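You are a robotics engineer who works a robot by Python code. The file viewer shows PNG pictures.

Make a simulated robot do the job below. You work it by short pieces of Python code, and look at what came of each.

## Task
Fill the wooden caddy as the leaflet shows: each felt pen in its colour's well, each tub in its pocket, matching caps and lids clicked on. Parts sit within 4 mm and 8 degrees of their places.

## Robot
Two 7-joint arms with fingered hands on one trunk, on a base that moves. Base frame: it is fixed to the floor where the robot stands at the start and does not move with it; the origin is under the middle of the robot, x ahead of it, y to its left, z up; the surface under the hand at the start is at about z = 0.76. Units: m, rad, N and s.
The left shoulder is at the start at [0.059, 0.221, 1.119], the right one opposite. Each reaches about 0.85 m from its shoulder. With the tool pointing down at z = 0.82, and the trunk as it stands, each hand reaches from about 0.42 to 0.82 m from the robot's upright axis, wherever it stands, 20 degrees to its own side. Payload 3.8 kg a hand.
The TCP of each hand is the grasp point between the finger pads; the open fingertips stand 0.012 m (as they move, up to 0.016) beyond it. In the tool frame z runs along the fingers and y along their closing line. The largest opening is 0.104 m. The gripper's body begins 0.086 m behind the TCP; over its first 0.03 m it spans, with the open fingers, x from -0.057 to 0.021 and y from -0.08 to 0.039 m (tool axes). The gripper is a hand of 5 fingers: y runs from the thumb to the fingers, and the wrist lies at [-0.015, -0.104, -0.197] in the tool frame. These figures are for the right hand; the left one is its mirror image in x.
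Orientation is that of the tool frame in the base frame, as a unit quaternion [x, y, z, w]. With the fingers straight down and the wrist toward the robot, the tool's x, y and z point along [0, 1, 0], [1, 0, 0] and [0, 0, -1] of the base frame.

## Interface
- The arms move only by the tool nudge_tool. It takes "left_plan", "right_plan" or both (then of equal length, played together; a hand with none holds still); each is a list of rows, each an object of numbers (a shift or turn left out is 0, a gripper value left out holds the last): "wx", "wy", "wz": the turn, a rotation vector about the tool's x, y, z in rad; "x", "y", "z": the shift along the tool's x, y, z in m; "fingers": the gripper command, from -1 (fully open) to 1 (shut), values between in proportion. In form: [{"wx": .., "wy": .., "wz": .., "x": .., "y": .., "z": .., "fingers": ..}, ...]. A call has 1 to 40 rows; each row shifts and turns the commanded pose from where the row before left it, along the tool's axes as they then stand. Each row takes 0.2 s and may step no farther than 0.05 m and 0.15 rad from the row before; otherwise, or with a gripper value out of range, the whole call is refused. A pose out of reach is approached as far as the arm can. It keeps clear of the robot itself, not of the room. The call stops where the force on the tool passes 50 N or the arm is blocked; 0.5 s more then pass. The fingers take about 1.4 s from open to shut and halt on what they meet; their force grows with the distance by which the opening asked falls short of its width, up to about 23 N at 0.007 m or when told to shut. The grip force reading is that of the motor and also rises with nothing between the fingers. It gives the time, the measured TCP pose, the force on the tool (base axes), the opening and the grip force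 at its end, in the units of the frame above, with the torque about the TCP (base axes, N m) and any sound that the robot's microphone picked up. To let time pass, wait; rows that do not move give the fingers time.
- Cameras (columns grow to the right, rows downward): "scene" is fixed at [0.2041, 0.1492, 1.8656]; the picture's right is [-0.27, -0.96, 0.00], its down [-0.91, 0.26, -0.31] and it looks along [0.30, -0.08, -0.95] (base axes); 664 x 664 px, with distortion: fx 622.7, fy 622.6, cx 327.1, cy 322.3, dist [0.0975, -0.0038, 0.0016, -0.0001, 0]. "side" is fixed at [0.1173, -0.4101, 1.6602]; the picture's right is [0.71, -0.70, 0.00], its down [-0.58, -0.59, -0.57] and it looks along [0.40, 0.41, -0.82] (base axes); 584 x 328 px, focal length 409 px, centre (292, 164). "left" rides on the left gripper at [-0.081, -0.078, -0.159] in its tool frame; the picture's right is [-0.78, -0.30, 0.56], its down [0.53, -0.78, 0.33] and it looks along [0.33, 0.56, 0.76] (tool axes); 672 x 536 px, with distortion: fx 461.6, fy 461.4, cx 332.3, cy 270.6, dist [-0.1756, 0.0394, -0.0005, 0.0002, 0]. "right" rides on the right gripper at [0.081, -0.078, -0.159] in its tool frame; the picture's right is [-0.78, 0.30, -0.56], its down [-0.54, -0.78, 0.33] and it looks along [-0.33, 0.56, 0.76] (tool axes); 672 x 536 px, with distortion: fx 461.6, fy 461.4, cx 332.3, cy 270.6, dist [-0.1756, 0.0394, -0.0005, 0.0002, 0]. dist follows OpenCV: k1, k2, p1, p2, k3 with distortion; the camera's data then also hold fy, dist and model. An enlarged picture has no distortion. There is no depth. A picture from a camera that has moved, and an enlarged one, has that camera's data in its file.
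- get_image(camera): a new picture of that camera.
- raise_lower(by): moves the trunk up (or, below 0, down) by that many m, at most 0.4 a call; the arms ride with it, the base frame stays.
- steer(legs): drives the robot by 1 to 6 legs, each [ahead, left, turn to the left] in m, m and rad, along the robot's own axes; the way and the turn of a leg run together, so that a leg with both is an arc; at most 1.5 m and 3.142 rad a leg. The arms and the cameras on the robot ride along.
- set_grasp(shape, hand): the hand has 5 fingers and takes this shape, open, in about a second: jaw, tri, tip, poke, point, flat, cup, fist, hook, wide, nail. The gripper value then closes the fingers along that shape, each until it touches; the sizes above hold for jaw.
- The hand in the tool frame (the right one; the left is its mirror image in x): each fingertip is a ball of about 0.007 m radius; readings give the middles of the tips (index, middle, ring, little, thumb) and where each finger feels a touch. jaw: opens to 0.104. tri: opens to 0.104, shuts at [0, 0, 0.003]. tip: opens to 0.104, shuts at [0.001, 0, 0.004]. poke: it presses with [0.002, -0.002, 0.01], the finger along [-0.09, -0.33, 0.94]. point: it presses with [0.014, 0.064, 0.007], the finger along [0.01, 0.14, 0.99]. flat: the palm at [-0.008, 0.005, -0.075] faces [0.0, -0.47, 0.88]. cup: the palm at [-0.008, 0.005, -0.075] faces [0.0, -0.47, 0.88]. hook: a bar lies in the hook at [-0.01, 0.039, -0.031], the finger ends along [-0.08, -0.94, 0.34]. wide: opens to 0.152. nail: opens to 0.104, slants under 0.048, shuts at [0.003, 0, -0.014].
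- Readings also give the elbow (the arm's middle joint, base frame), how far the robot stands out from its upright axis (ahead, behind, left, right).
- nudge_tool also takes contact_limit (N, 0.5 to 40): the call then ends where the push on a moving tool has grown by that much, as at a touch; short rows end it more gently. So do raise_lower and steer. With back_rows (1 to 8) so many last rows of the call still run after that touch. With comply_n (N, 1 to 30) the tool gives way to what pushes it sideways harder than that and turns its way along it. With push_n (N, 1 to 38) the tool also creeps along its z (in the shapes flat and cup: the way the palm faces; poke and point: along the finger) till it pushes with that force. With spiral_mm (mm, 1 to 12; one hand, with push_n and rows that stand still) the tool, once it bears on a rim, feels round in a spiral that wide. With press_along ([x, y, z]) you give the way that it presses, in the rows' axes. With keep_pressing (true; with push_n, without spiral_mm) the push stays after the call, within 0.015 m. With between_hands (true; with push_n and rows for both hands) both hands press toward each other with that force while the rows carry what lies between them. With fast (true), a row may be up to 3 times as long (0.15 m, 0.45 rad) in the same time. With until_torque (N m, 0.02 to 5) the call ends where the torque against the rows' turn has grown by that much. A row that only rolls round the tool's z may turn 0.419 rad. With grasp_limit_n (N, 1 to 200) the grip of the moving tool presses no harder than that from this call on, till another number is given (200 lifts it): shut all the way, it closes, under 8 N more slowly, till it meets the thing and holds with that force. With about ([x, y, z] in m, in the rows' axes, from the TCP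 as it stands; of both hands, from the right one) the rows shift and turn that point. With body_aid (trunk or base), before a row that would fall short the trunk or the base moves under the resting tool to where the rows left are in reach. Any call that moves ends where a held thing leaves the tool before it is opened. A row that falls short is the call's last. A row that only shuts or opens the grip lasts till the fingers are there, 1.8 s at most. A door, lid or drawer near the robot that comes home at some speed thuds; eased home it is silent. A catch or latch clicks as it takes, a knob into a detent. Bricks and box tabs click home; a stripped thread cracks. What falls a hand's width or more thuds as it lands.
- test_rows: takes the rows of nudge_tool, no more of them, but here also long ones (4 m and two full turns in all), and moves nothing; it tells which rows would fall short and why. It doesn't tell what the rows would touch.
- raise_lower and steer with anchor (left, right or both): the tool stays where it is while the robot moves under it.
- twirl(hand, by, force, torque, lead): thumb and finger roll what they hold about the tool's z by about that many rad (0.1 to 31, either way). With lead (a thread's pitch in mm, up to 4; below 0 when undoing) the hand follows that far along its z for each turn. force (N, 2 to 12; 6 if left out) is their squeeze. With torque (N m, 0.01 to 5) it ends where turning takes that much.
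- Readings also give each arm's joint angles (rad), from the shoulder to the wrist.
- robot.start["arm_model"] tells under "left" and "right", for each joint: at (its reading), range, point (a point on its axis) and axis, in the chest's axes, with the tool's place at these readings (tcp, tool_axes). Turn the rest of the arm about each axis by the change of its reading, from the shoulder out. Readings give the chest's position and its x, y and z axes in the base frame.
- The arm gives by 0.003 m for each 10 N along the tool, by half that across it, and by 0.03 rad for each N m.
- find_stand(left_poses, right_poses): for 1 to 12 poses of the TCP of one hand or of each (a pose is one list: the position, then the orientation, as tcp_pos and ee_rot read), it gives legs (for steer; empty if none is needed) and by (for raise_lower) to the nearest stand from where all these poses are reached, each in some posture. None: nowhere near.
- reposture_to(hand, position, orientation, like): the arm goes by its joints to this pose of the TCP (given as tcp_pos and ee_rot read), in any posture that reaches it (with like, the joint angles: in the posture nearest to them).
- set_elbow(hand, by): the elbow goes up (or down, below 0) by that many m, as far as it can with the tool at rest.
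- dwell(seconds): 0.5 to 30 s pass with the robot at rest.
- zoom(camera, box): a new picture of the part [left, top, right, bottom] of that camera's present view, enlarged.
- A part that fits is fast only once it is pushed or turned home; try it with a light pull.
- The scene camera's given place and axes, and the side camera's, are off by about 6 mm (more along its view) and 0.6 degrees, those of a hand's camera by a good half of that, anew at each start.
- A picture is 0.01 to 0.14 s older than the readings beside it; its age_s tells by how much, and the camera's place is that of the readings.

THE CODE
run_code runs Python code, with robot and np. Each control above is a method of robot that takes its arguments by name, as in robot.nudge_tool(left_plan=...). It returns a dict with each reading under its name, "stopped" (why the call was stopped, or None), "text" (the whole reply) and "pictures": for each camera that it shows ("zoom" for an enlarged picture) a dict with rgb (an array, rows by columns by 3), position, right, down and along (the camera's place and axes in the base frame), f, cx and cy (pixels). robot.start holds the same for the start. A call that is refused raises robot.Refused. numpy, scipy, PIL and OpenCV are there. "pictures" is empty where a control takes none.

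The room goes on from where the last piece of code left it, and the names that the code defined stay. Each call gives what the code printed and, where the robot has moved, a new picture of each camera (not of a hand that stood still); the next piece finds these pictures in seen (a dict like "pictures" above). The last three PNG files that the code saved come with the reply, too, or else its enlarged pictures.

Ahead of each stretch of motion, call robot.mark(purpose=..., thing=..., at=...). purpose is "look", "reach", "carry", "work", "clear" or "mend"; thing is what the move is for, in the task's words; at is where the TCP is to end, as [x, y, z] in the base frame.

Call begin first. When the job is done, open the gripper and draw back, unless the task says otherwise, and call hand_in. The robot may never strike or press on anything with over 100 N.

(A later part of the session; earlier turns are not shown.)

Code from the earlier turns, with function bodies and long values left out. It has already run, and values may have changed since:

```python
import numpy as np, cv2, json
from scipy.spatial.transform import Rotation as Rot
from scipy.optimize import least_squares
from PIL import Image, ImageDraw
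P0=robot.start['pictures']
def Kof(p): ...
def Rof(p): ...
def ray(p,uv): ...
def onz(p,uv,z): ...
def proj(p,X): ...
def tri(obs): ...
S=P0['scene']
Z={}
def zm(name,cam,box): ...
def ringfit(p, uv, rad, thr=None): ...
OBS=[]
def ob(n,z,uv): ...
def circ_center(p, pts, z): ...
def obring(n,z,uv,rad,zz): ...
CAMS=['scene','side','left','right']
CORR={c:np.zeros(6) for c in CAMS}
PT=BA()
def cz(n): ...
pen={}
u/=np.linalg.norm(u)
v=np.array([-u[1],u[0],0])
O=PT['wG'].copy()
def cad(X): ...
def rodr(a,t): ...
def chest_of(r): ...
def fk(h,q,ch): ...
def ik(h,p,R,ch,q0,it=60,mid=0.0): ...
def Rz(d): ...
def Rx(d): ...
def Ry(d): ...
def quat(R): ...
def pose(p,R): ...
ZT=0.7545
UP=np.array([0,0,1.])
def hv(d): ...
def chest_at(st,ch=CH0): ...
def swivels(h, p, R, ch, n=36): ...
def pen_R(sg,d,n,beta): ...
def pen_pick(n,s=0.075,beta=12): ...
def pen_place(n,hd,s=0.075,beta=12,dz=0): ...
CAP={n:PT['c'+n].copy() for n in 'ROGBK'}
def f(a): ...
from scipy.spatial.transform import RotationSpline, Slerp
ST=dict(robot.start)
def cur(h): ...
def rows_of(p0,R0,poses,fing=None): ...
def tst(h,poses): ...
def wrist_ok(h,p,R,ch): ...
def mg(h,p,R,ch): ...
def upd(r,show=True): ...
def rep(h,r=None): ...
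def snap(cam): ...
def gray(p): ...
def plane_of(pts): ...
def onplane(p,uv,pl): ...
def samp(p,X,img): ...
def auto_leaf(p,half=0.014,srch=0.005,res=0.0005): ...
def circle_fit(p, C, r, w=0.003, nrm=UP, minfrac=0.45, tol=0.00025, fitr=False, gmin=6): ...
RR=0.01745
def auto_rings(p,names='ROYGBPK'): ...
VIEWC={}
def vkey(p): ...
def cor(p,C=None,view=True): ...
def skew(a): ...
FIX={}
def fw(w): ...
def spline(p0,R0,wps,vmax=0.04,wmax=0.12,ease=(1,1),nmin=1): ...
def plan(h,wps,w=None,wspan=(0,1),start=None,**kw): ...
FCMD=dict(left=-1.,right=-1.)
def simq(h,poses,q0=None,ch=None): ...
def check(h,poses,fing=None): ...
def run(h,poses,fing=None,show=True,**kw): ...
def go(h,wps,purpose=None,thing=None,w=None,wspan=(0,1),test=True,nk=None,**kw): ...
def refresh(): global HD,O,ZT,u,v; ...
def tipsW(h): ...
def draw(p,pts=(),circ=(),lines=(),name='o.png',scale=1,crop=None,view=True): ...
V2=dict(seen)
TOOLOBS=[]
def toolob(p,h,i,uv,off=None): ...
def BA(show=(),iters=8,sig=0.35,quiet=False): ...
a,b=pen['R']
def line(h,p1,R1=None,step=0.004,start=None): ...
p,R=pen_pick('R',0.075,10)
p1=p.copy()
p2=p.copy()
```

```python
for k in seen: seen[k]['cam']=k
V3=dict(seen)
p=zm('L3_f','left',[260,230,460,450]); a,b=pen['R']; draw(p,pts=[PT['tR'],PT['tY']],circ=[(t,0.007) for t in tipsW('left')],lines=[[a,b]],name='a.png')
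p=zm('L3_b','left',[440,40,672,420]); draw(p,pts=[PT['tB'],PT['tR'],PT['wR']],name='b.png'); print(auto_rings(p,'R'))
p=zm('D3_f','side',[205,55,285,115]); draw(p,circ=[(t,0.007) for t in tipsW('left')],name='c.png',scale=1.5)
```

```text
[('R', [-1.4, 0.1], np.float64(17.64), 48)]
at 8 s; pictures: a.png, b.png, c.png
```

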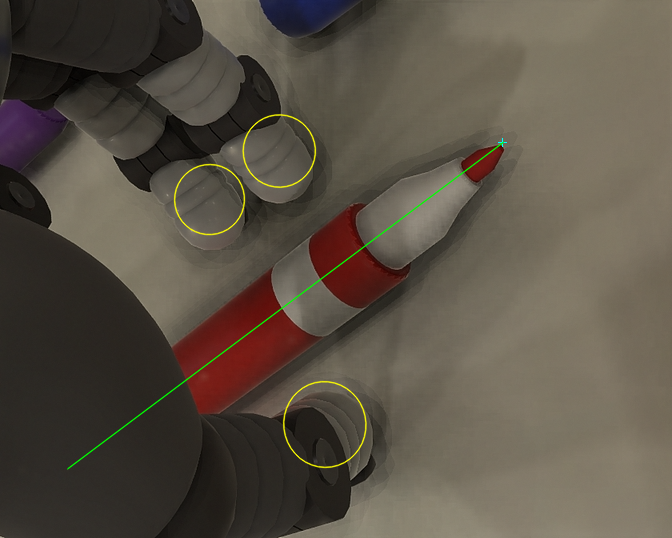

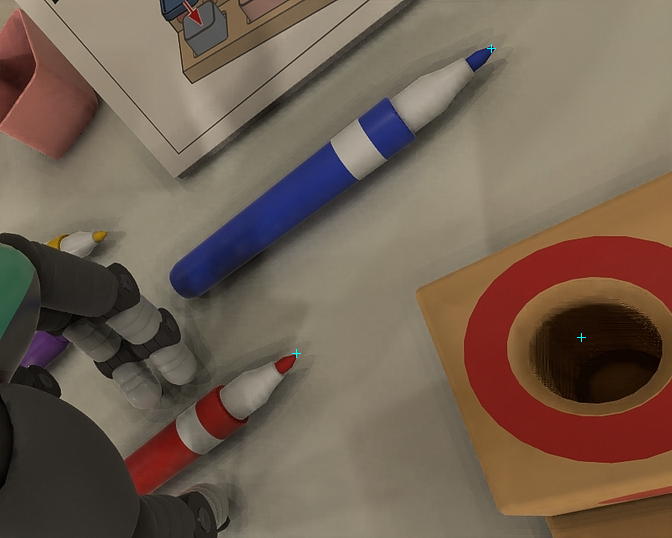

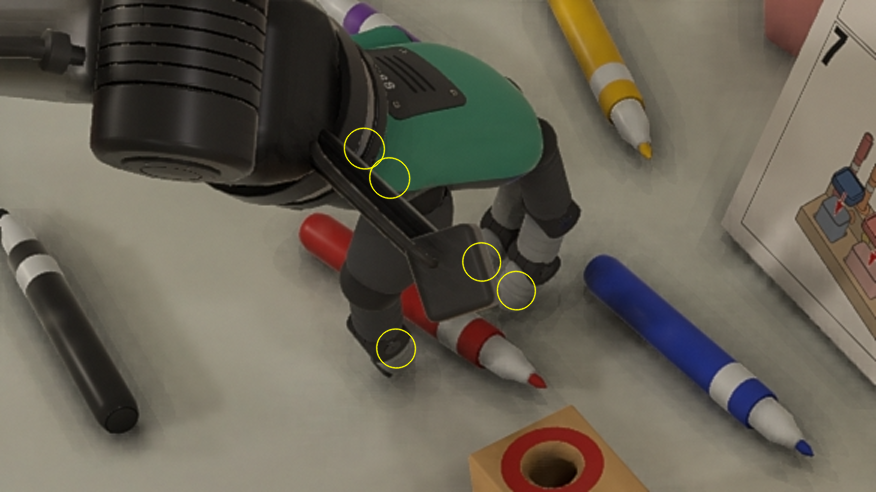

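```python
TOOLOBS.clear()
ob('tR','L3_f',(502,147)); ob('tB','L3_b',(491,50)); ob('tY','L3_b',(106,234))
BA(show=['wR','wK','tR']); refresh()
def grip(h,f=1.0,lim=None,n=1,**kw):
    k=dict(kw); 
    if lim: k['grasp_limit_n']=lim
    r=upd(robot.nudge_tool(**{h+'_plan':[dict(fingers=float(f))]+[dict()]*(n-1)},**k)); FCMD[h]=f; rep(h); print('   tips',ST[h+'_fingertips']); return r
r=grip('left',1.0,lim=10)
p,R=cur('left')
r=go('left',[(p+[0,0,0.03],R)],'carry','red felt pen',test=False,vmax=0.02)
print(ST['left_fingertips'])
```

```text
scene [  0.2   2.8 -17.7] [ 0.17 -0.19 -1.01] +- [2.4 2.7 2.7]
side [ 1.3 -3.   4.8] [ 0.17 -0.25 -0.08] +- [2.3 2.5 2.8]
left [ 2.1 -0.6 -5.6] [ 0.12 -0.    0.14] +- [1.6 1.5 2.1]
right [-0.6  0.3 -3.9] [-0.21 -0.22  0.2 ] +- [1.7 1.7 2.2]
n 207 median mm 0.11 bad [('tG', 'side', 1.5), ('lB', 'right', 1.2)] tool []
view corr max mm 0.9
wR [0.59   0.2066 0.8167] [1.8 1.5 2.5]
wK [ 0.5488 -0.042   0.8167] [1.8 1.6 2.5]
tR [0.6403 0.2718 0.7673] [1.9 1.6 2.6]
table z 0.7593 well top 0.8167 HD -9.4
t 10.2 stop None left p [0.6387, 0.3216, 0.7734] F [-0.2, 0.7, 0.1] T [0.0, -0.05, 0.0] w 0.0113 g 10.3 q [0.792, 0.951, -0.831, 1.833, 0.443, -1.36, 0.96] el [0.3112, 0.5368, 0.975]
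   > left_mean force: [0.47, -0.1, 0.64]
   > left_touch: [[-0.0087, 0.0063, 0.0048], [0.0101, 0.0078, 0.0048], -, -, [-0.0005, -0.0082, 0.0034]]
   > right_mean force: [0.12, -0.19, 0.0]
   > left joints allow a turn about the tool's z of: [2.793, -1.047]
   tips [[-0.0094, 0.013, 0.0043], [0.0085, 0.012, 0.0033], [0.0247, -0.008, -0.0611], [0.0362, -0.0071, -0.0664], [0.0, -0.0131, 0.003]]
t 11.3 stop None left p [0.6398, 0.3218, 0.8035] F [-0.5, -0.4, -0.7] T [0.01, 0.0, -0.02] w 0.0103 g 10.1 q [0.829, 0.96, -0.801, 1.866, 0.485, -1.419, 0.932] el [0.3149, 0.5389, 0.9827]
   > left_touch: [[-0.0083, 0.0062, 0.0043], [0.0086, 0.0073, 0.0049], -, -, [0.0002, -0.0078, 0.0035]]
   > left joints allow a turn about the tool's z of: [2.967, -0.873]
   err mm [1.1 0.2 0.1] deg [0. 0. 0.]
[[-0.0094, 0.013, 0.0043], [0.0085, 0.012, 0.0033], [0.0248, -0.0041, -0.0667], [0.0377, -0.0058, -0.0705], [0.0, -0.0131, 0.003]]
at 11 s; pictures: scene, left, side
```

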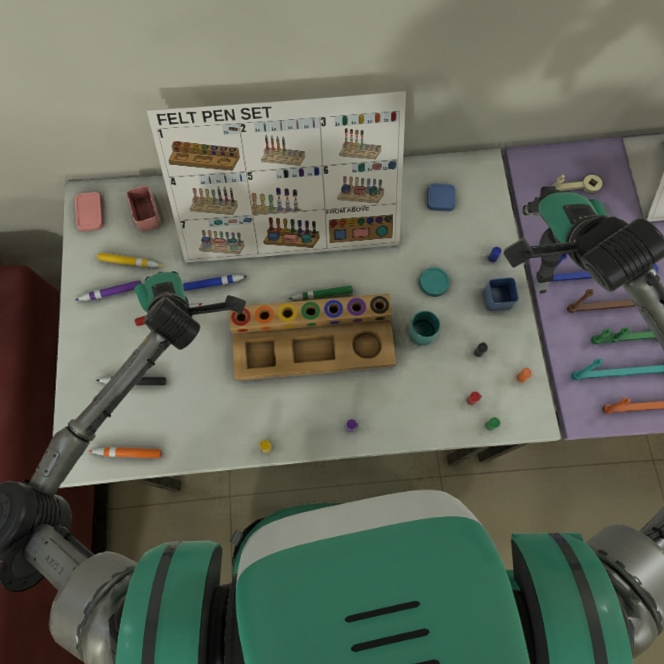

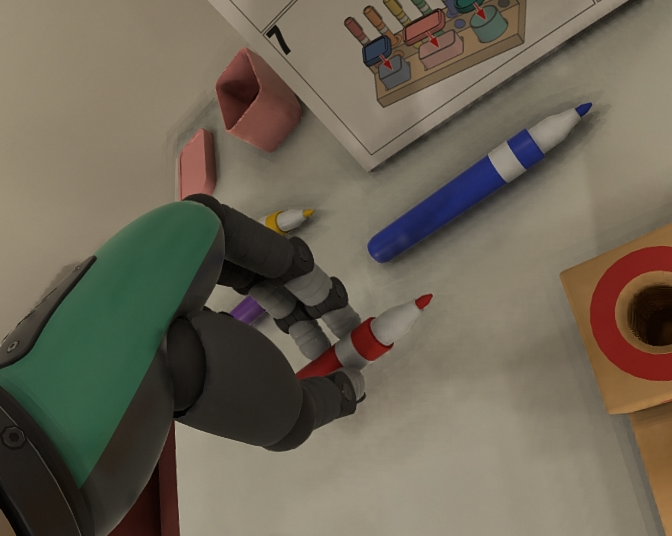

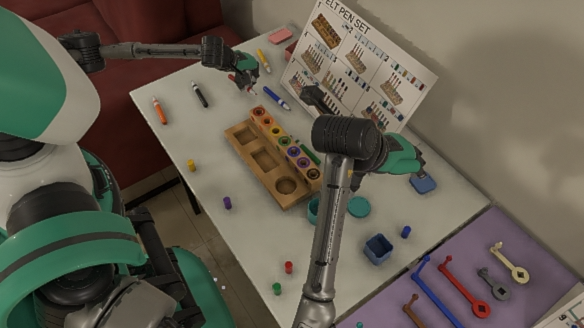

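```python
# silhouette fit of a pen: profile radius(s), s from the tail
PS=np.array([0,0.001,0.003,0.0975,0.0976,0.106,0.1175,0.1176,0.1245,0.125]); PR=np.array([0.006,0.007,0.008,0.008,0.0065,0.0065,0.0033,0.0028,0.001,0.0005])
def pen_sil(q,a,d,ss):
    X=a+np.outer(ss,d); r=np.interp(ss,PS,PR); w=X-q['position']; n=np.cross(d,w); n/=np.linalg.norm(n,axis=1)[:,None]
    return X,r,n
def pen_lines(p,a,d):
    q=cor(p); X,r,n=pen_sil(q,a,d,PS); out=[np.r_[X+r[:,None]*n,(X-r[:,None]*n)[::-1],X[:1]+r[0]*n[:1]]]
    e1=n[0]; e2=np.cross(d,e1); t=np.linspace(0,2*np.pi,40)
    for s in (0.0975,): out.append(a+d*s+0.008*(np.cos(t)[:,None]*e1+np.sin(t)[:,None]*e2))
    return out
def around(cam,X,half):
    p=dict(SNAP(cam)); c=proj(cor(p),X)[0]; H,W=p['rgb'].shape[:2]; hx=half; hy=half*H/W
    x0=int(np.clip(c[0]-hx,0,W-2*hx)); y0=int(np.clip(c[1]-hy,0,H-2*hy)); return [x0,y0,int(x0+2*hx),int(y0+2*hy)]
def SNAP(cam):
    if cam in ('scene','side'): return P0[cam]
    p=snap(cam); return p
def zat(name,cam,X,half): return zm(name,cam,around(cam,X,half))
def inhand(h,a,d):
    p,R=cur(h); return R.T@(a-p),R.T@d
def outhand(h,ad,pR=None):
    p,R=pR or cur(h); return p+R@ad[0],R@ad[1]
a,b=pen['R']; p,R=cur('left'); d=(b-a)/0.125; a=a+[0,0,0.030]
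IH=inhand('left',a,d); print(IH)
for nm,cam,half in (('a','left',120),('b','scene',56),('c','side',49)):
    z=zat('h_'+nm,cam,a+d*0.07,half); draw(z,lines=pen_lines(z,a,d),name=nm+'.png',scale=1.5 if cam=='side' else 1)
```

```text
(array([ 0.0729, -0.0032,  0.0192]), array([-0.9848,  0.0057, -0.1735]))
at 11 s; pictures: a.png, b.png, c.png
```

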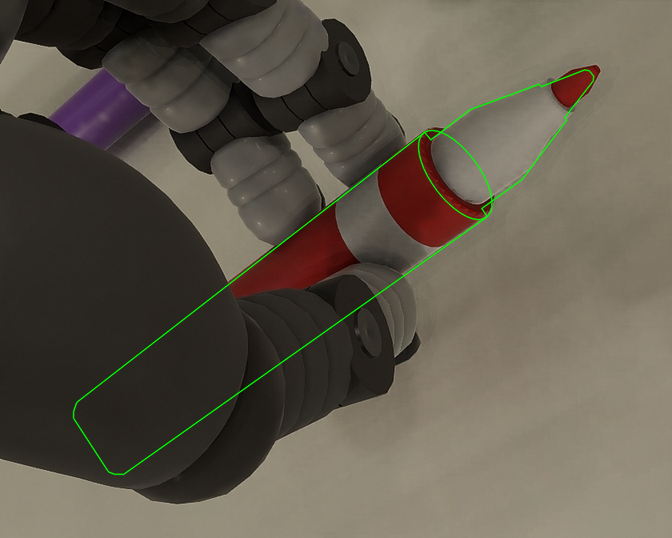

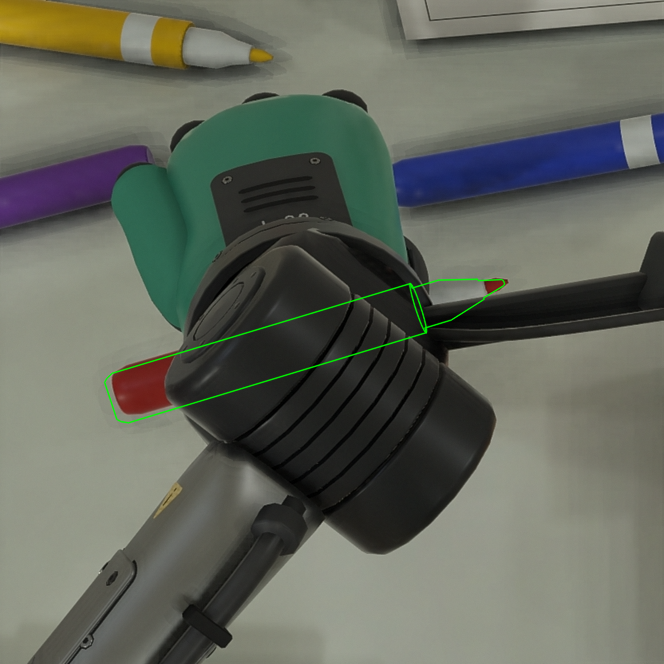

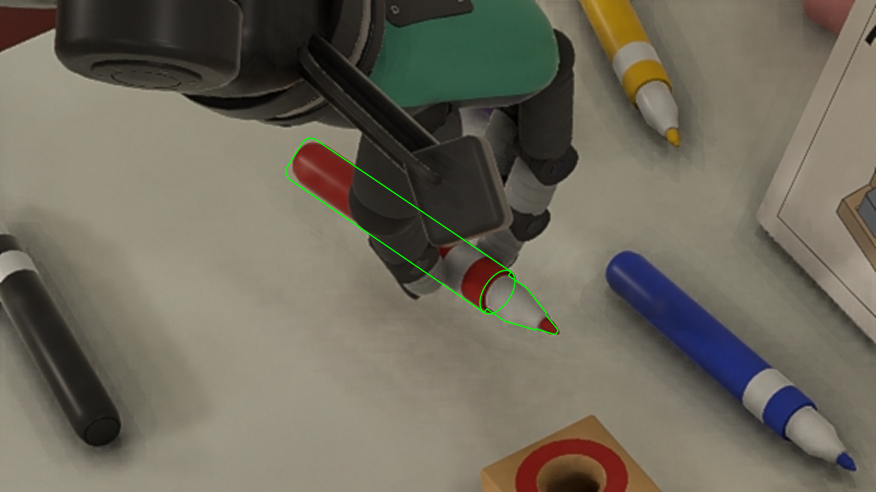

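```python
pL=snap('left'); q=cor(pL); p,R=cur('left')
def T_(X): return (R.T@(X-p)*1000).round(1)
def onx(uv,x): return T_(onplane(q,uv,(p+R[:,0]*x,R[:,0])))
print('idx DIP',onx((339,291),-0.017),'idx PIP',onx((303,257),-0.018),'idx MCP',onx((203,203),-0.015))
print('thumb IP',onx((345,393),-0.008),'thumb nail',onx((364,399),0.0),'thumb MCP outer',onx((290,451),-0.0), onx((290,451),-0.01))
X,e=tri([(cz('h_a'),(347,55)),(cz('h_c'),(539/1.5,228/1.5))]); print('DIP',T_(X),e)
X,e=tri([(q,(303,257)),(cz('h_c'),(563/1.5,167/1.5))]); print('PIP',T_(X),e)
X,e=tri([(cz('h_a'),(367,330)),(cz('h_c'),(424/1.5,262/1.5))]); print('IP',T_(X),e)
# draw a grid in the plane x=0 of the tool on the side view and the hand view
def grid(x=0):
    ls=[]
    for y in np.arange(-0.08,0.061,0.02): ls.append([p+R@[x,y,z] for z in np.linspace(-0.12,0.02,8)])
    for z in np.arange(-0.12,0.021,0.02): ls.append([p+R@[x,y,z] for y in np.linspace(-0.08,0.06,8)])
    return ls
draw(Z['h_c'],lines=grid(),pts=[p],name='c.png',scale=2)
draw(pL,lines=grid(),pts=[p],name='a.png',scale=1.5)
```

```text
idx DIP [-17.   20.5  -6.9] idx PIP [-18.   28.  -30.5] idx MCP [-15.   30.2 -80.4]
thumb IP [ -8.  -24.6 -15.1] thumb nail [  0.  -19.5  15.1] thumb MCP outer [  0.  -45.1 -46.8] [-10.  -49.5 -60.4]
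DIP [-13.4  26.6   2.2] [0.2, 0.2]
PIP [-12.8  36.6 -20.1] [0.1, 0.1]
IP [-16.1 -29.8 -29. ] [0.1, 0.1]
at 11 s; pictures: c.png, a.png
```

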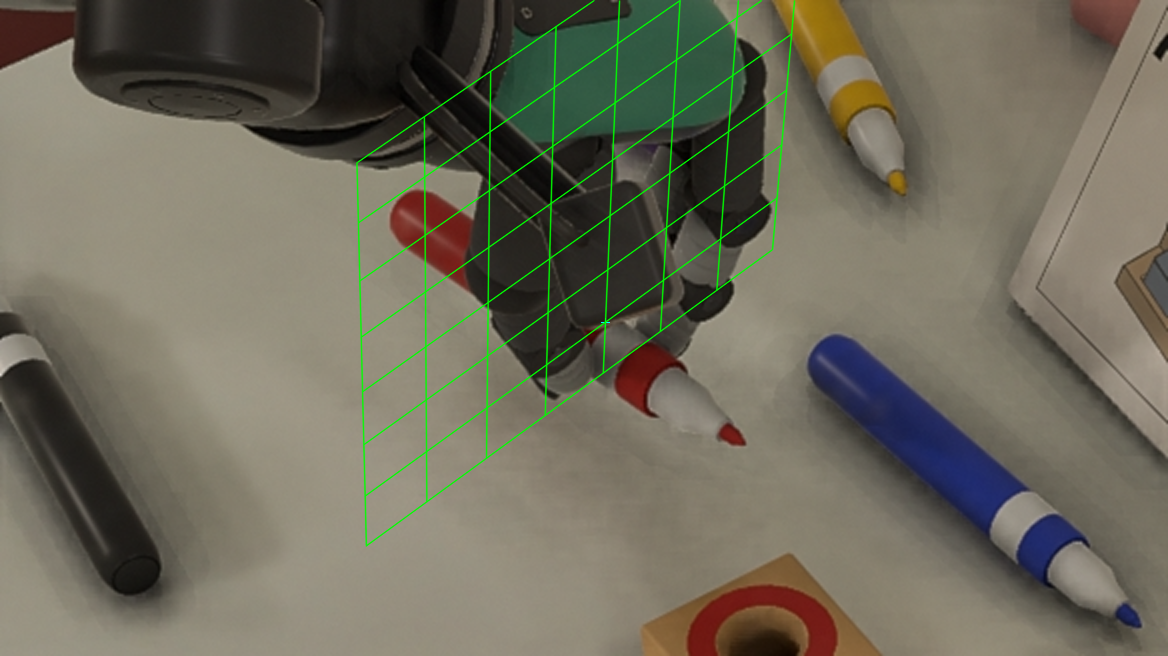

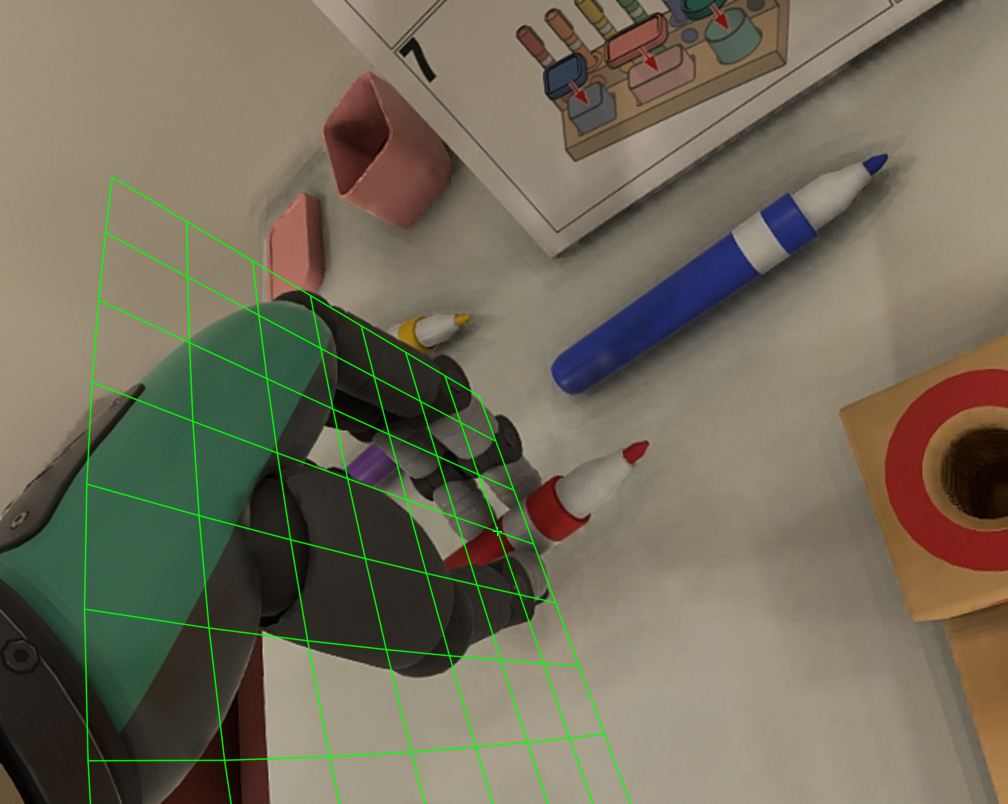

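```python
def hand_spheres(h,w=0.012):
    e=max(0,(w-0.011)/2); S_=[]
    def cap(a,b,ra,rb,tag,n=4):
        for t in np.linspace(0,1,n): S_.append((np.array(a)*(1-t)+np.array(b)*t,ra*(1-t)+rb*t,tag))
    for x in (-0.009,0.009):
        cap((x,0.013+e,0.006),(x,0.023+e*0.9,-0.003),.0075,.0078,'fing',3); cap((x,0.023+e*0.9,-0.003),(x,0.032+e*0.55,-0.026),.0078,.0088,'fing'); cap((x,0.032+e*0.55,-0.026),(x,0.028,-0.075),.0088,.011,'fing',5)
    cap((0,-0.013-e,0.006),(0,-0.023-e*0.75,-0.012),.008,.009,'thumb',3); cap((0,-0.023-e*0.75,-0.012),(0,-0.032-e*0.4,-0.045),.009,.0135,'thumb'); cap((0,-0.032-e*0.4,-0.045),(0,-0.032,-0.09),.0135,.017,'thumb')
    for x,z in ((0.027,-0.036),(0.044,-0.048)):
        cap((x,0.028,-0.08),(x,0.016,z),.01,.009,'curl'); cap((x,0.016,z),(x,-0.006,z-0.008),.009,.008,'curl',3)
    for x in (-0.005,0.018,0.04): cap((x,0.018,-0.09),(x*0.6+0.006,-0.045,-0.125),.017,.027,'palm')
    cap((0.015,-0.06,-0.14),(0.015,-0.1044,-0.197),.036,.042,'flange',3)
    S_.append((np.array([0.015,-0.1044,-0.197]),0.052,'wrist'))
    S_.append((np.array([-0.085,-0.085,-0.168]),0.027,'cam')); cap((-0.085,-0.085,-0.168),(-0.01,-0.07,-0.155),.012,.012,'camarm')
    C=np.array([s[0] for s in S_]); 
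    if h=='right': C[:,0]*=-1
    return C,np.array([s[1] for s in S_]),[s[2] for s in S_]
def d_box(X,c,R,hs):
    q=np.abs((X-c)@R)-hs; return np.linalg.norm(np.maximum(q,0),axis=1)+np.minimum(q.max(1),0)
def d_seg(X,a,b,r):
    d=b-a; t=np.clip((X-a)@d/(d@d),0,1); return np.linalg.norm(X-a-np.outer(t,d),axis=1)-r
def W_(uu,vv,z): return O+u*uu+v*vv+UP*z
OBST={}
def obst_static():
    Rc=np.array([u,v,UP]).T; top=PT['wG'][2]
    OBST['table']=('box',W_(0.3,0.043,ZT-0.02),Rc,np.array([0.77,0.30,0.02]))
    OBST['block']=('box',W_(0,0,(ZT+top)/2),Rc,np.array([0.147,0.0205,(top-ZT)/2]))
    OBST['deck']=('box',W_(0,-0.062,ZT+0.012),Rc,np.array([0.147,0.042,0.012]))
    up=(v*0.147+UP*0.265); up/=np.linalg.norm(up)
    OBST['leaflet']=('box',W_(-0.024,0.142,ZT)+up*0.152-np.cross(u,up)*0.002,np.array([u,up,np.cross(u,up)]).T,np.array([0.213,0.152,0.003]))
obst_static()
for n in 'YPKGBO': OBST['pen'+n]=('seg',pen[n][0],pen[n][1],0.008)
CAPPX=dict(R=('S_r2',(359,456)),G=('S_r2',(450,577)),O=('S_r2',(600,344)),K=('S_r2',(395,224)),B=('S_r1',(530,359)))
zm('S_capYP','scene',[245,375,375,505])
def capsat():
    for n in 'RGOKB': CAP[n]=PT['c'+n].copy()
    z=PT['cK'][2]; CAP['Y']=onz(cor(S),(265,444),z); CAP['P']=onz(cor(S),(351.5,424),z)
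    for n in CAP: OBST['cap'+n]=('seg',CAP[n]-[0,0,0.03],CAP[n]-[0,0,0.004],0.009)
capsat()
for n,c,r_,hh in (('tealtub',onz(cor(S),(425,324),0.803),0.028,0.045),('bluetub',onz(cor(S),(503,290),0.803),0.033,0.045),('pinktub',onz(cor(S),(142,205),0.803),0.04,0.045),('teallid',PT['lT'],0.03,0.012),('bluelid',PT['lB'],0.03,0.012),('pinklid',onz(cor(S),(89,210),0.771),0.035,0.012)):
    OBST[n]=('box',np.array([c[0],c[1],ZT+hh/2]),np.eye(3),np.array([r_,r_,hh/2]))
def clear(h,poses,w=0.012,held=None,skip=(),top=5,arm=True,q0=None,ch=None):
    C,r,tags=hand_spheres(h,w); best={}
    if held is not None: C=np.r_[C,held[0]]; r=np.r_[r,held[1]]; tags=tags+['HELD']*len(held[1])
    sq=simq(h,poses,q0,ch) if arm else None
    for i,(p,R) in enumerate(poses):
        X=p+C@R.T; rr=r; tg=tags
        if arm:
            pts=sq[i][3]; t=np.linspace(0.12,0.85,9)[:,None]; X=np.r_[X,pts[5]*(1-t)+pts[3]*t,pts[3][None]]; rr=np.r_[r,[0.027]*9,0.07]; tg=tags+['forearm']*9+['elbow']
        for n,o in OBST.items():
            if n in skip: continue
            d=(d_box if o[0]=='box' else d_seg)(X,*o[1:])-rr
            for k in np.argsort(d)[:40]:
                key=(n,tg[k])
                if key not in best or d[k]<best[key][0]: best[key]=(d[k],i)
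    L_=sorted(best.items(),key=lambda a:a[1][0])[:top]; print('   clear mm:',['%s-%s %.0f @%d'%(k[0],k[1],x[0]*1000,x[1]) for k,x in L_]); return L_[0][1][0]
def pen_held(ad): s=np.linspace(0.008,0.12,12); return (ad[0]+np.outer(s,ad[1]),np.full(12,0.008))
def place_pose(ad,tail,hd):
    # tool pose that sets the held pen upright with its tail at 'tail', the fingers pointing along heading hd
    d=ad[1]/np.linalg.norm(ad[1]); n=np.array([0,0,1.])-d*d[2]; n/=np.linalg.norm(n)
    A=np.array([d,n,np.cross(d,n)]).T; hh=hv(hd); B=np.array([UP,hh,np.cross(UP,hh)]).T; R=B@A.T
    return np.array(tail)-R@ad[0],R
def mid(Ra,Rb,t): return Slerp([0,1],Rot.from_matrix([Ra,Rb]))(t).as_matrix()
t0=np.array([0.0715,-0.0008,0.019]); t1=np.array([-0.0508,-0.002,-0.0027]); IH=(t0,(t1-t0)/np.linalg.norm(t1-t0))
p0,R0=cur('left'); pp,Rp=place_pose(IH,PT['wR']+[0,0,0.012],-42)
wps=[(np.array([0.625,0.295,0.885]),mid(R0,Rp,0.35)),(pp+[0.002,0.012,0.018],mid(R0,Rp,0.85)),(pp,Rp)]
poses,_=plan('left',wps); check('left',poses); clear('left',poses,held=pen_held(IH))
pi,Ri=place_pose(IH,PT['wR']-[0,0,0.048],-42); clear('left',poses+[(pi,Ri)]); print(pp,pi)
```

```text
17 rows; every row is in reach | model: err 0.0000 margin 0.13 min elbow z 0.889 min wrist z 0.923 q end [ 0.04  0.73 -0.44  2.28 -0.68 -0.96  2.71]
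   clear mm: ['block-HELD 12 @16', 'table-HELD 34 @0', 'table-fing 36 @0', 'table-thumb 37 @0', 'penB-fing 39 @0']
   clear mm: ['block-fing 8 @17', 'block-curl 12 @17', 'block-thumb 17 @17', 'deck-curl 20 @17', 'capY-wrist 26 @17']
[0.5864 0.2118 0.9024] [0.5864 0.2118 0.8424]
at 11 s; pictures: scene, side, 077_zoom.png
```

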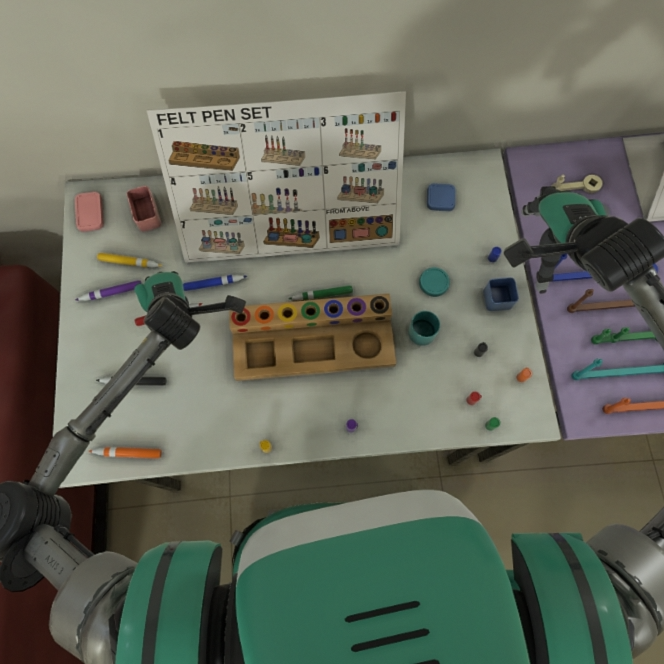

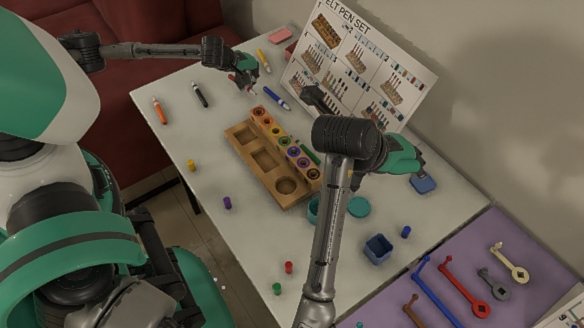

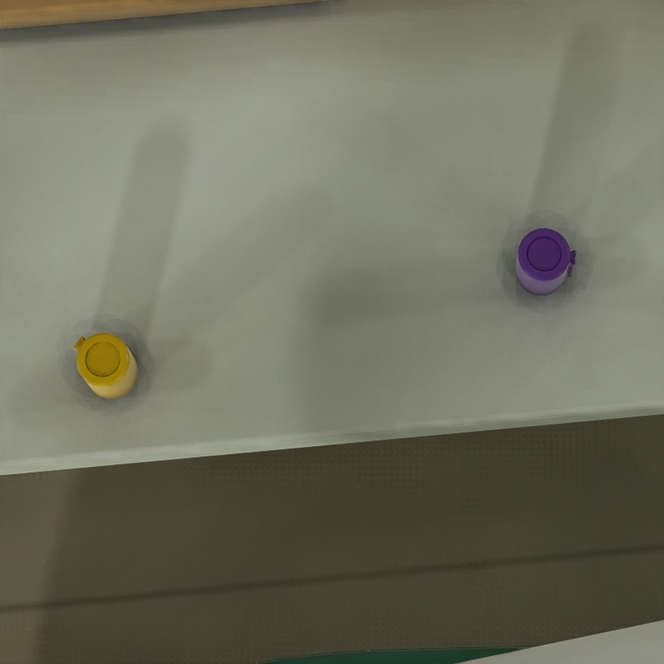

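```python
CAP['Y']=onz(cz('S_capYP'),(103,359),PT['cK'][2]); CAP['P']=onz(cz('S_capYP'),(544,254),PT['cK'][2]); CAPPX['Y']=('S_capYP',(103,359)); CAPPX['P']=('S_capYP',(544,254))
r=go('left',wps,'carry','red felt pen',test=False)
def show3(h,a,d,cams=(('a','H',150),('b','scene',56),('c','side',49)),wells='',at=0.06):
    for nm,cam,half in cams:
        cam=h if cam=='H' else cam
        z=zat('h_'+nm,cam,a+d*at,half); t=np.linspace(0,2*np.pi,40)
        rings=[PT['w'+n]+RR*np.c_[np.cos(t),np.sin(t),0*t] for n in wells]
        draw(z,lines=pen_lines(z,a,d)+rings,name=nm+'.png',scale=1.5 if cam=='side' else 1)
show3('left',*outhand('left',IH),wells='RO')
```

```text
t 15.2 stop None left p [0.5859, 0.2104, 0.9026] F [0.0, -0.5, -0.2] T [0.01, -0.01, -0.01] w 0.0104 g 10.2 q [0.012, 0.688, -0.415, 2.285, -0.691, -0.935, 2.677] el [0.1695, 0.5193, 0.8872]
   > left_touch: [[-0.0085, 0.0064, 0.0044], [0.0097, 0.0071, 0.0052], -, -, [-0.0008, -0.008, 0.0042]]
   > left joints allow a turn about the tool's z of: [2.793, -2.269]
   err mm [-0.5 -1.4  0.2] deg [ 0.24 -0.29  0.01]
at 15 s; pictures: scene, left, side, a.png, b.png, c.png
```

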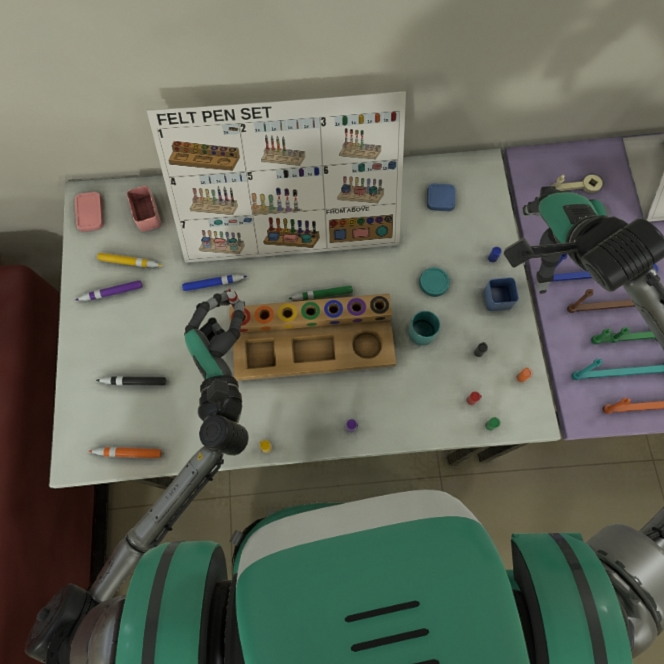

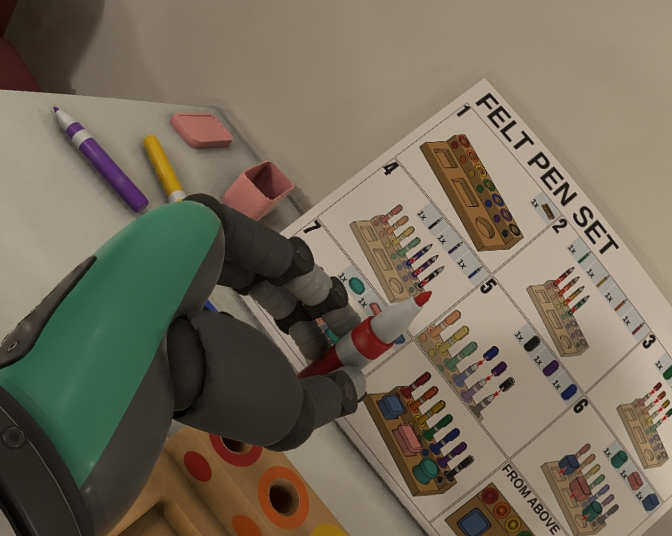

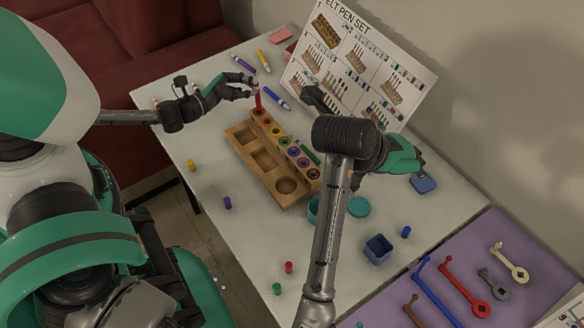

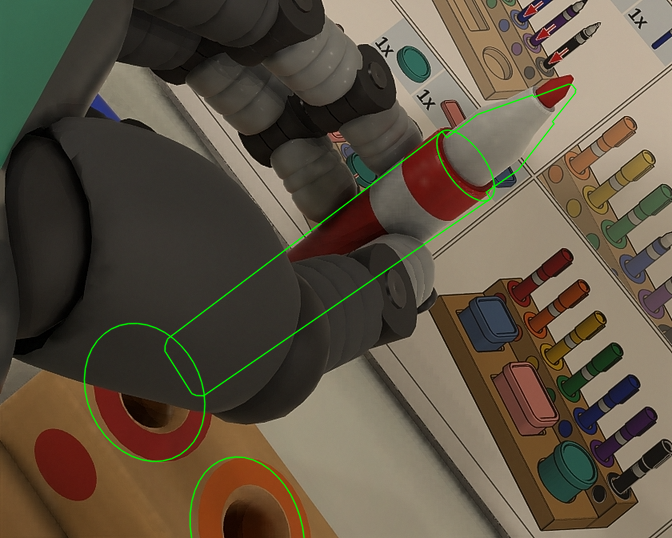

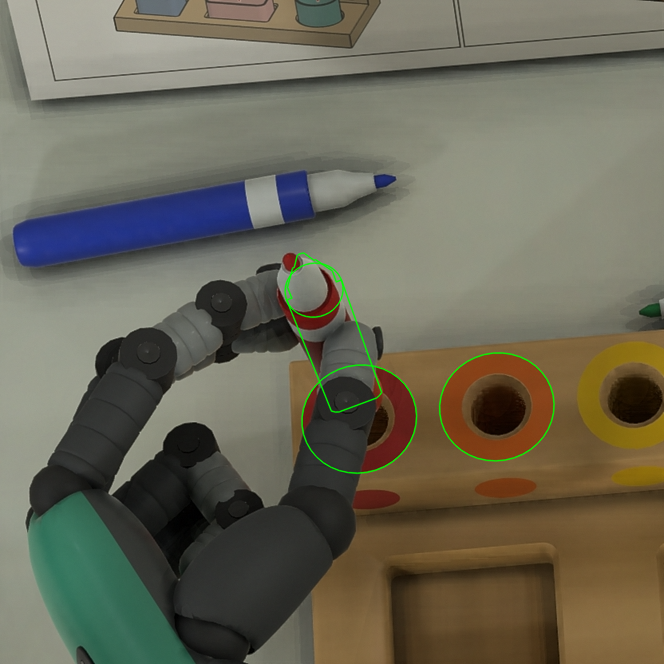

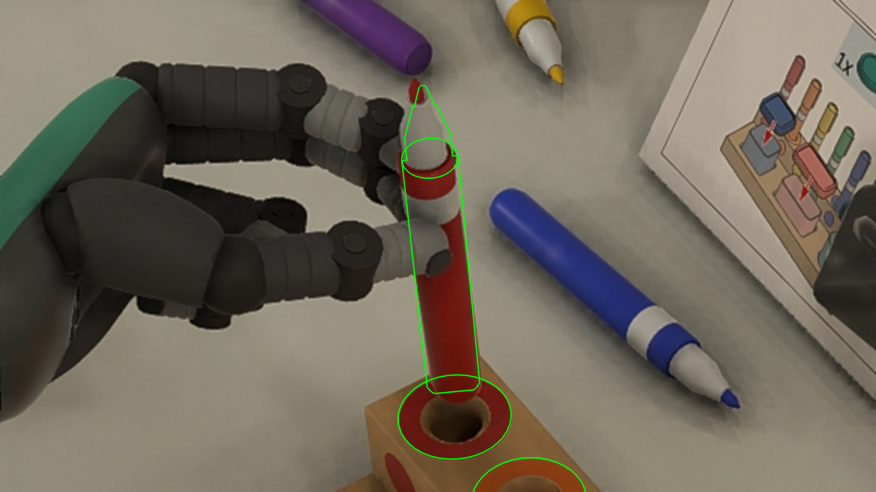

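```python
for k in seen: seen[k]['cam']=k
V4=dict(seen); print(auto_leaf(V4['left']),auto_rings(V4['left'],'OR'), auto_rings(Z['h_b'],'O'),auto_rings(Z['h_c'],'R'))
ob('tP',V4['left'],(55,108)); ob('tP','S_pens1',(29,308))
BA(show=['wR','wK','tR']); refresh(); obst_static()
def labimg(p,s=0.8): return cv2.cvtColor(cv2.GaussianBlur(p['rgb'].astype(np.float32),(0,0),s)/255,cv2.COLOR_RGB2Lab)
HUE=dict(R=35,O=58,Y=88,G=145,B=298,P=315)
def is_col(lab,n):
    C=np.hypot(lab[...,1],lab[...,2]); H=np.degrees(np.arctan2(lab[...,2],lab[...,1]))
    if n=='K': return (C<7)&(lab[...,0]<25)
    return (C>(30 if n in'OY' else 16))&(np.abs((H-HUE[n]+180)%360-180)<(13 if n in 'ROY' else 25))
def pen_edges(p,a,d,n,srange=(0.006,0.078),win=0.004):
    q=cor(p); lab=labimg(p); ss=np.arange(srange[0],srange[1],0.003); X,r,nn=pen_sil(q,a,d,ss); out=[]; H,W=lab.shape[:2]
    t=np.linspace(-0.008-win,0.008+win,121)
    I,uv=samp(q,X[:,None,:]+t[None,:,None]*nn[:,None,:],lab); m=is_col(I,n); G=np.r_[[0,0],np.zeros(117),[0,0]][None].repeat(len(ss),0); G[:,2:-2]=np.linalg.norm(I[:,4:]-I[:,:-4],axis=2)
    for i in range(len(ss)):
        if uv[i].min()<1 or uv[i,:,0].max()>W-2 or uv[i,:,1].max()>H-2: continue
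        k=np.where(m[i])[0]
        if len(k)<50 or k[0]<3 or k[-1]>117: continue
        e=[]
        for kk in (k[0],k[-1]):
            lo,hi=max(kk-6,0),min(kk+7,121); w_=np.maximum(G[i,lo:hi]-0.6*G[i,lo:hi].max(),0); e.append((w_*t[lo:hi]).sum()/w_.sum())
        if abs(e[1]-e[0]-0.016)<0.0011: out.append(proj(q,X[i]+nn[i]*(e[0]+e[1])/2)[0])
    return out
def fit_pen(a,d,n,pics,tips=(),prior=None,srange=(0.006,0.078)):
    # pics: pictures for barrel centre lines; tips: [(picture, uv)] of the felt tip
    a=np.array(a); d=np.array(d); e1=np.cross(d,[0.3,0.5,0.2]); e1/=np.linalg.norm(e1); e2=np.cross(d,e1)
    cl=[(p,[ray(cor(p),x) for x in pen_edges(p,a,d,n,srange)]) for p in pics]; tp=[ray(cor(p),x) for p,x in tips]
    def unp(x):
        dd=d+x[3]*e1*10+x[4]*e2*10; dd/=np.linalg.norm(dd); return a+d*0.07+x[:3]-dd*0.07,dd
    def res(x):
        aa,dd=unp(x); r=list(x[:3]/0.004)+list(x[3:]/0.006)
        for p,rr in cl:
            for o,w in rr: c=np.cross(dd,w); r.append((aa-o)@c/np.linalg.norm(c)/(0.0003*max(1,np.sqrt(len(rr)/3))))
        for o,w in tp: T=aa+dd*0.125-o; r+=list((T-w*(T@w))/0.0004)
        if prior: r+=list(prior(aa,dd))
        return np.array(r)
    s=least_squares(res,np.zeros(5),loss='soft_l1',x_scale=0.001); print('   pen fit: lines',[len(r) for p,r in cl],'max res',np.abs(res(s.x)[5:]).max().round(1),'shift mm',(s.x*1000).round(1))
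    return unp(s.x)
a,d=outhand('left',IH)
a,d=fit_pen(a,d,'R',[Z['h_a'],Z['h_c']],[(Z['h_a'],(571,76)),(Z['h_b'],(288.5,256)),(Z['h_c'],(414.5/1.5,79/1.5))])
print('tail-well mm',(a-PT['wR'])*1000,'axis',d,'in hand',inhand('left',a,d))
show3('left',a,d,wells='RO')
```

```text
24 [('O', [1.6, -1.5], np.float64(17.39), 72)] [('O', [-0.0, -0.0], np.float64(17.38), 72)] [('R', [-0.1, -0.5], np.float64(17.33), 62)]
scene [  0.6   3.6 -17.8] [ 0.26 -0.2  -1.  ] +- [2.1 2.5 2.4]
side [ 1.7 -3.3  4.6] [ 0.19 -0.22 -0.09] +- [2.  2.2 2.7]
left [ 2.2 -1.4 -5.9] [ 0.12 -0.09  0.13] +- [0.8 0.8 1.7]
right [-0.3 -0.2 -3.9] [-0.18 -0.19  0.22] +- [1.4 1.6 1.7]
n 236 median mm 0.11 bad [('tG', 'side', 1.4), ('lB', 'right', 1.4), ('tP', 'scene', 1.5)] tool []
view corr max mm 0.8
wR [0.5907 0.2061 0.8174] [1.6 0.9 1.3]
wK [ 0.5496 -0.0423  0.8175] [1.6 1.  1.3]
tR [0.6411 0.2715 0.7679] [1.7 1.  1.3]
table z 0.7599 well top 0.8175 HD -9.39
   pen fit: lines [0, 16] max res 0.6 shift mm [ 1.   0.9  1.2  2.4 -1.9]
tail-well mm [ 1.0095 -1.8041 12.6806] axis [-0.0158  0.0247  0.9996] in hand (array([ 0.07  , -0.0004,  0.0208]), array([-0.9795,  0.0047, -0.2015]))
at 15 s; pictures: a.png, b.png, c.png
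```

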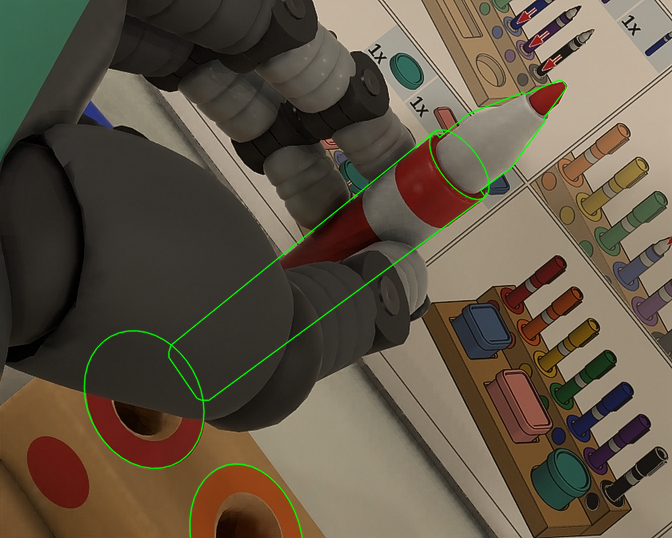

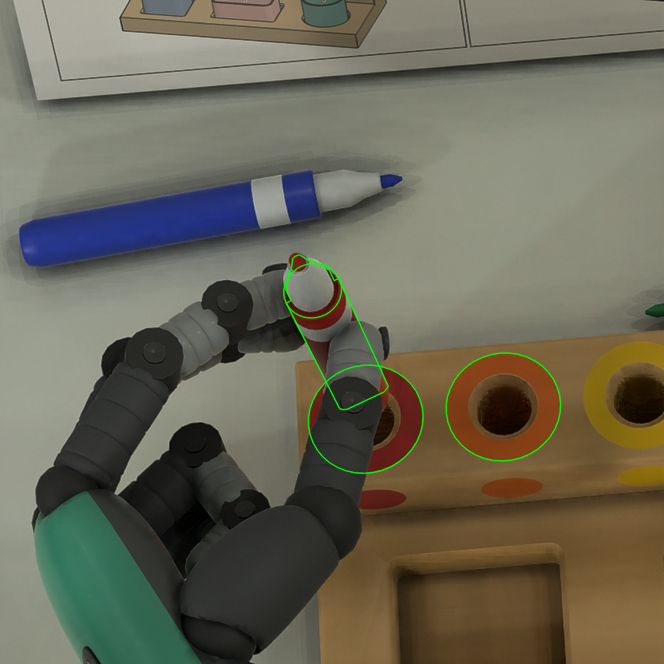

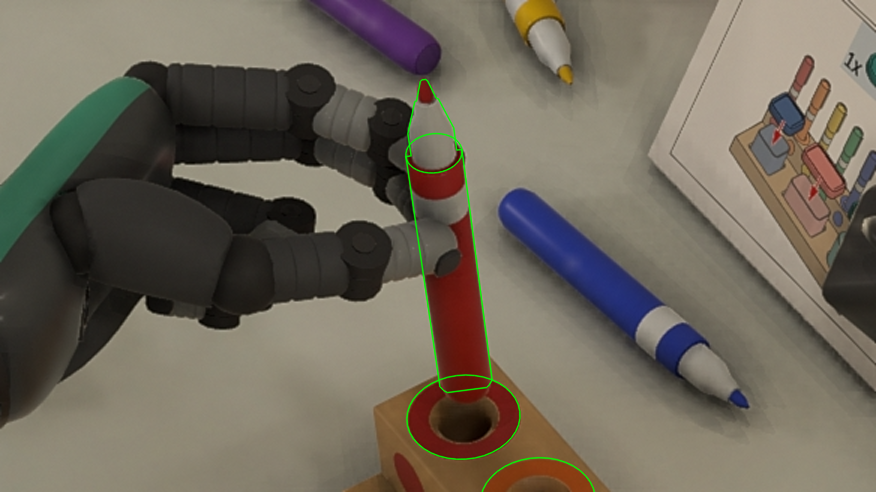

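```python
p,R=cur('left'); q=cz('h_b')
for nm,uv,x in [('iDIP',(227,301),-0.017),('iPIP',(154,352),-0.017),('iMCP',(62,490),-0.012),('tIP',(353,400),-0.009),('tMCP',(328,515),0),('tMCPout',(360,525),0),('tnail',(388,340),0),('inail',(272,266),-0.009),('rPIP',(195,444),0.017),('rDIP',(244,508),0.017),('tbase',(262,652),0)]: print(nm,onx(uv,x))
IH=inhand('left',a,d)
def insert(h,IH,n,hd,depth=0.052,lim=4):
    w=PT['w'+n]; p1,R1=place_pose(IH,w+[0,0,0.004],hd); p2,_=place_pose(IH,w-[0,0,depth],hd)
    poses=line(h,p1,R1,0.005); poses+=line(h,p2,R1,0.005,start=(p1,R1))
    robot.mark(purpose='carry',thing=NAME[n]+' felt pen',at=[float(x) for x in p2])
    r=run(h,poses,contact_limit=lim); a,d=outhand(h,IH); print('   tail rel. well mm',((a-w)*1000).round(1)); return r
NAME=dict(R='red',O='orange',Y='yellow',G='green',B='blue',P='purple',K='black')
r=insert('left',IH,'R',-42)
show3('left',*outhand('left',IH),wells='RO')
```

```text
iDIP [-17.   21.6  -9.4]
iPIP [-17.   30.4 -33. ]
iMCP [-12.   31.  -79.2]
tIP [ -9.  -22.1 -15.7]
tMCP [ -0.  -31.6 -46.1]
tMCPout [ -0.  -40.8 -44.5]
tnail [ -0.  -18.    9.6]
inail [-9.  19.6 10.1]
rPIP [ 17.   17.5 -38.1]
rDIP [ 17.   -5.  -48.7]
tbase [ -0.  -37.4 -90.2]
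t 18.7 stop stopped in row 14 (left hand): the force on the tool changed by as much as was asked; the commanded pose now lies on the row's line, as far along as the tool got left p [0.5855, 0.211, 0.8429] F [0.2, -0.8, 0.0] T [0.01, -0.01, 0.0] w 0.0098 g 10.6 q [-0.101, 0.501, -0.349, 2.145, -0.846, -0.745, 2.665] el [0.1231, 0.4866, 0.8601]
   > left_touch: [[-0.0084, 0.0077, 0.0054], [0.0086, 0.0062, 0.0061], -, -, [-0.0015, -0.0076, 0.0038]]
   > left joints allow a turn about the tool's z of: [3.491, -2.443]
   > stopped in row 14 (left hand): the force on the tool changed by as much as was asked; the commanded pose now lies on the row's line, as far along as the tool got
   err mm [-0.5  0.6  4.8] deg [-0.22  0.38  0.25]
   tail rel. well mm [ -1.    0.3 -47.2]
at 19 s; pictures: scene, left, side, a.png, b.png, c.png
```

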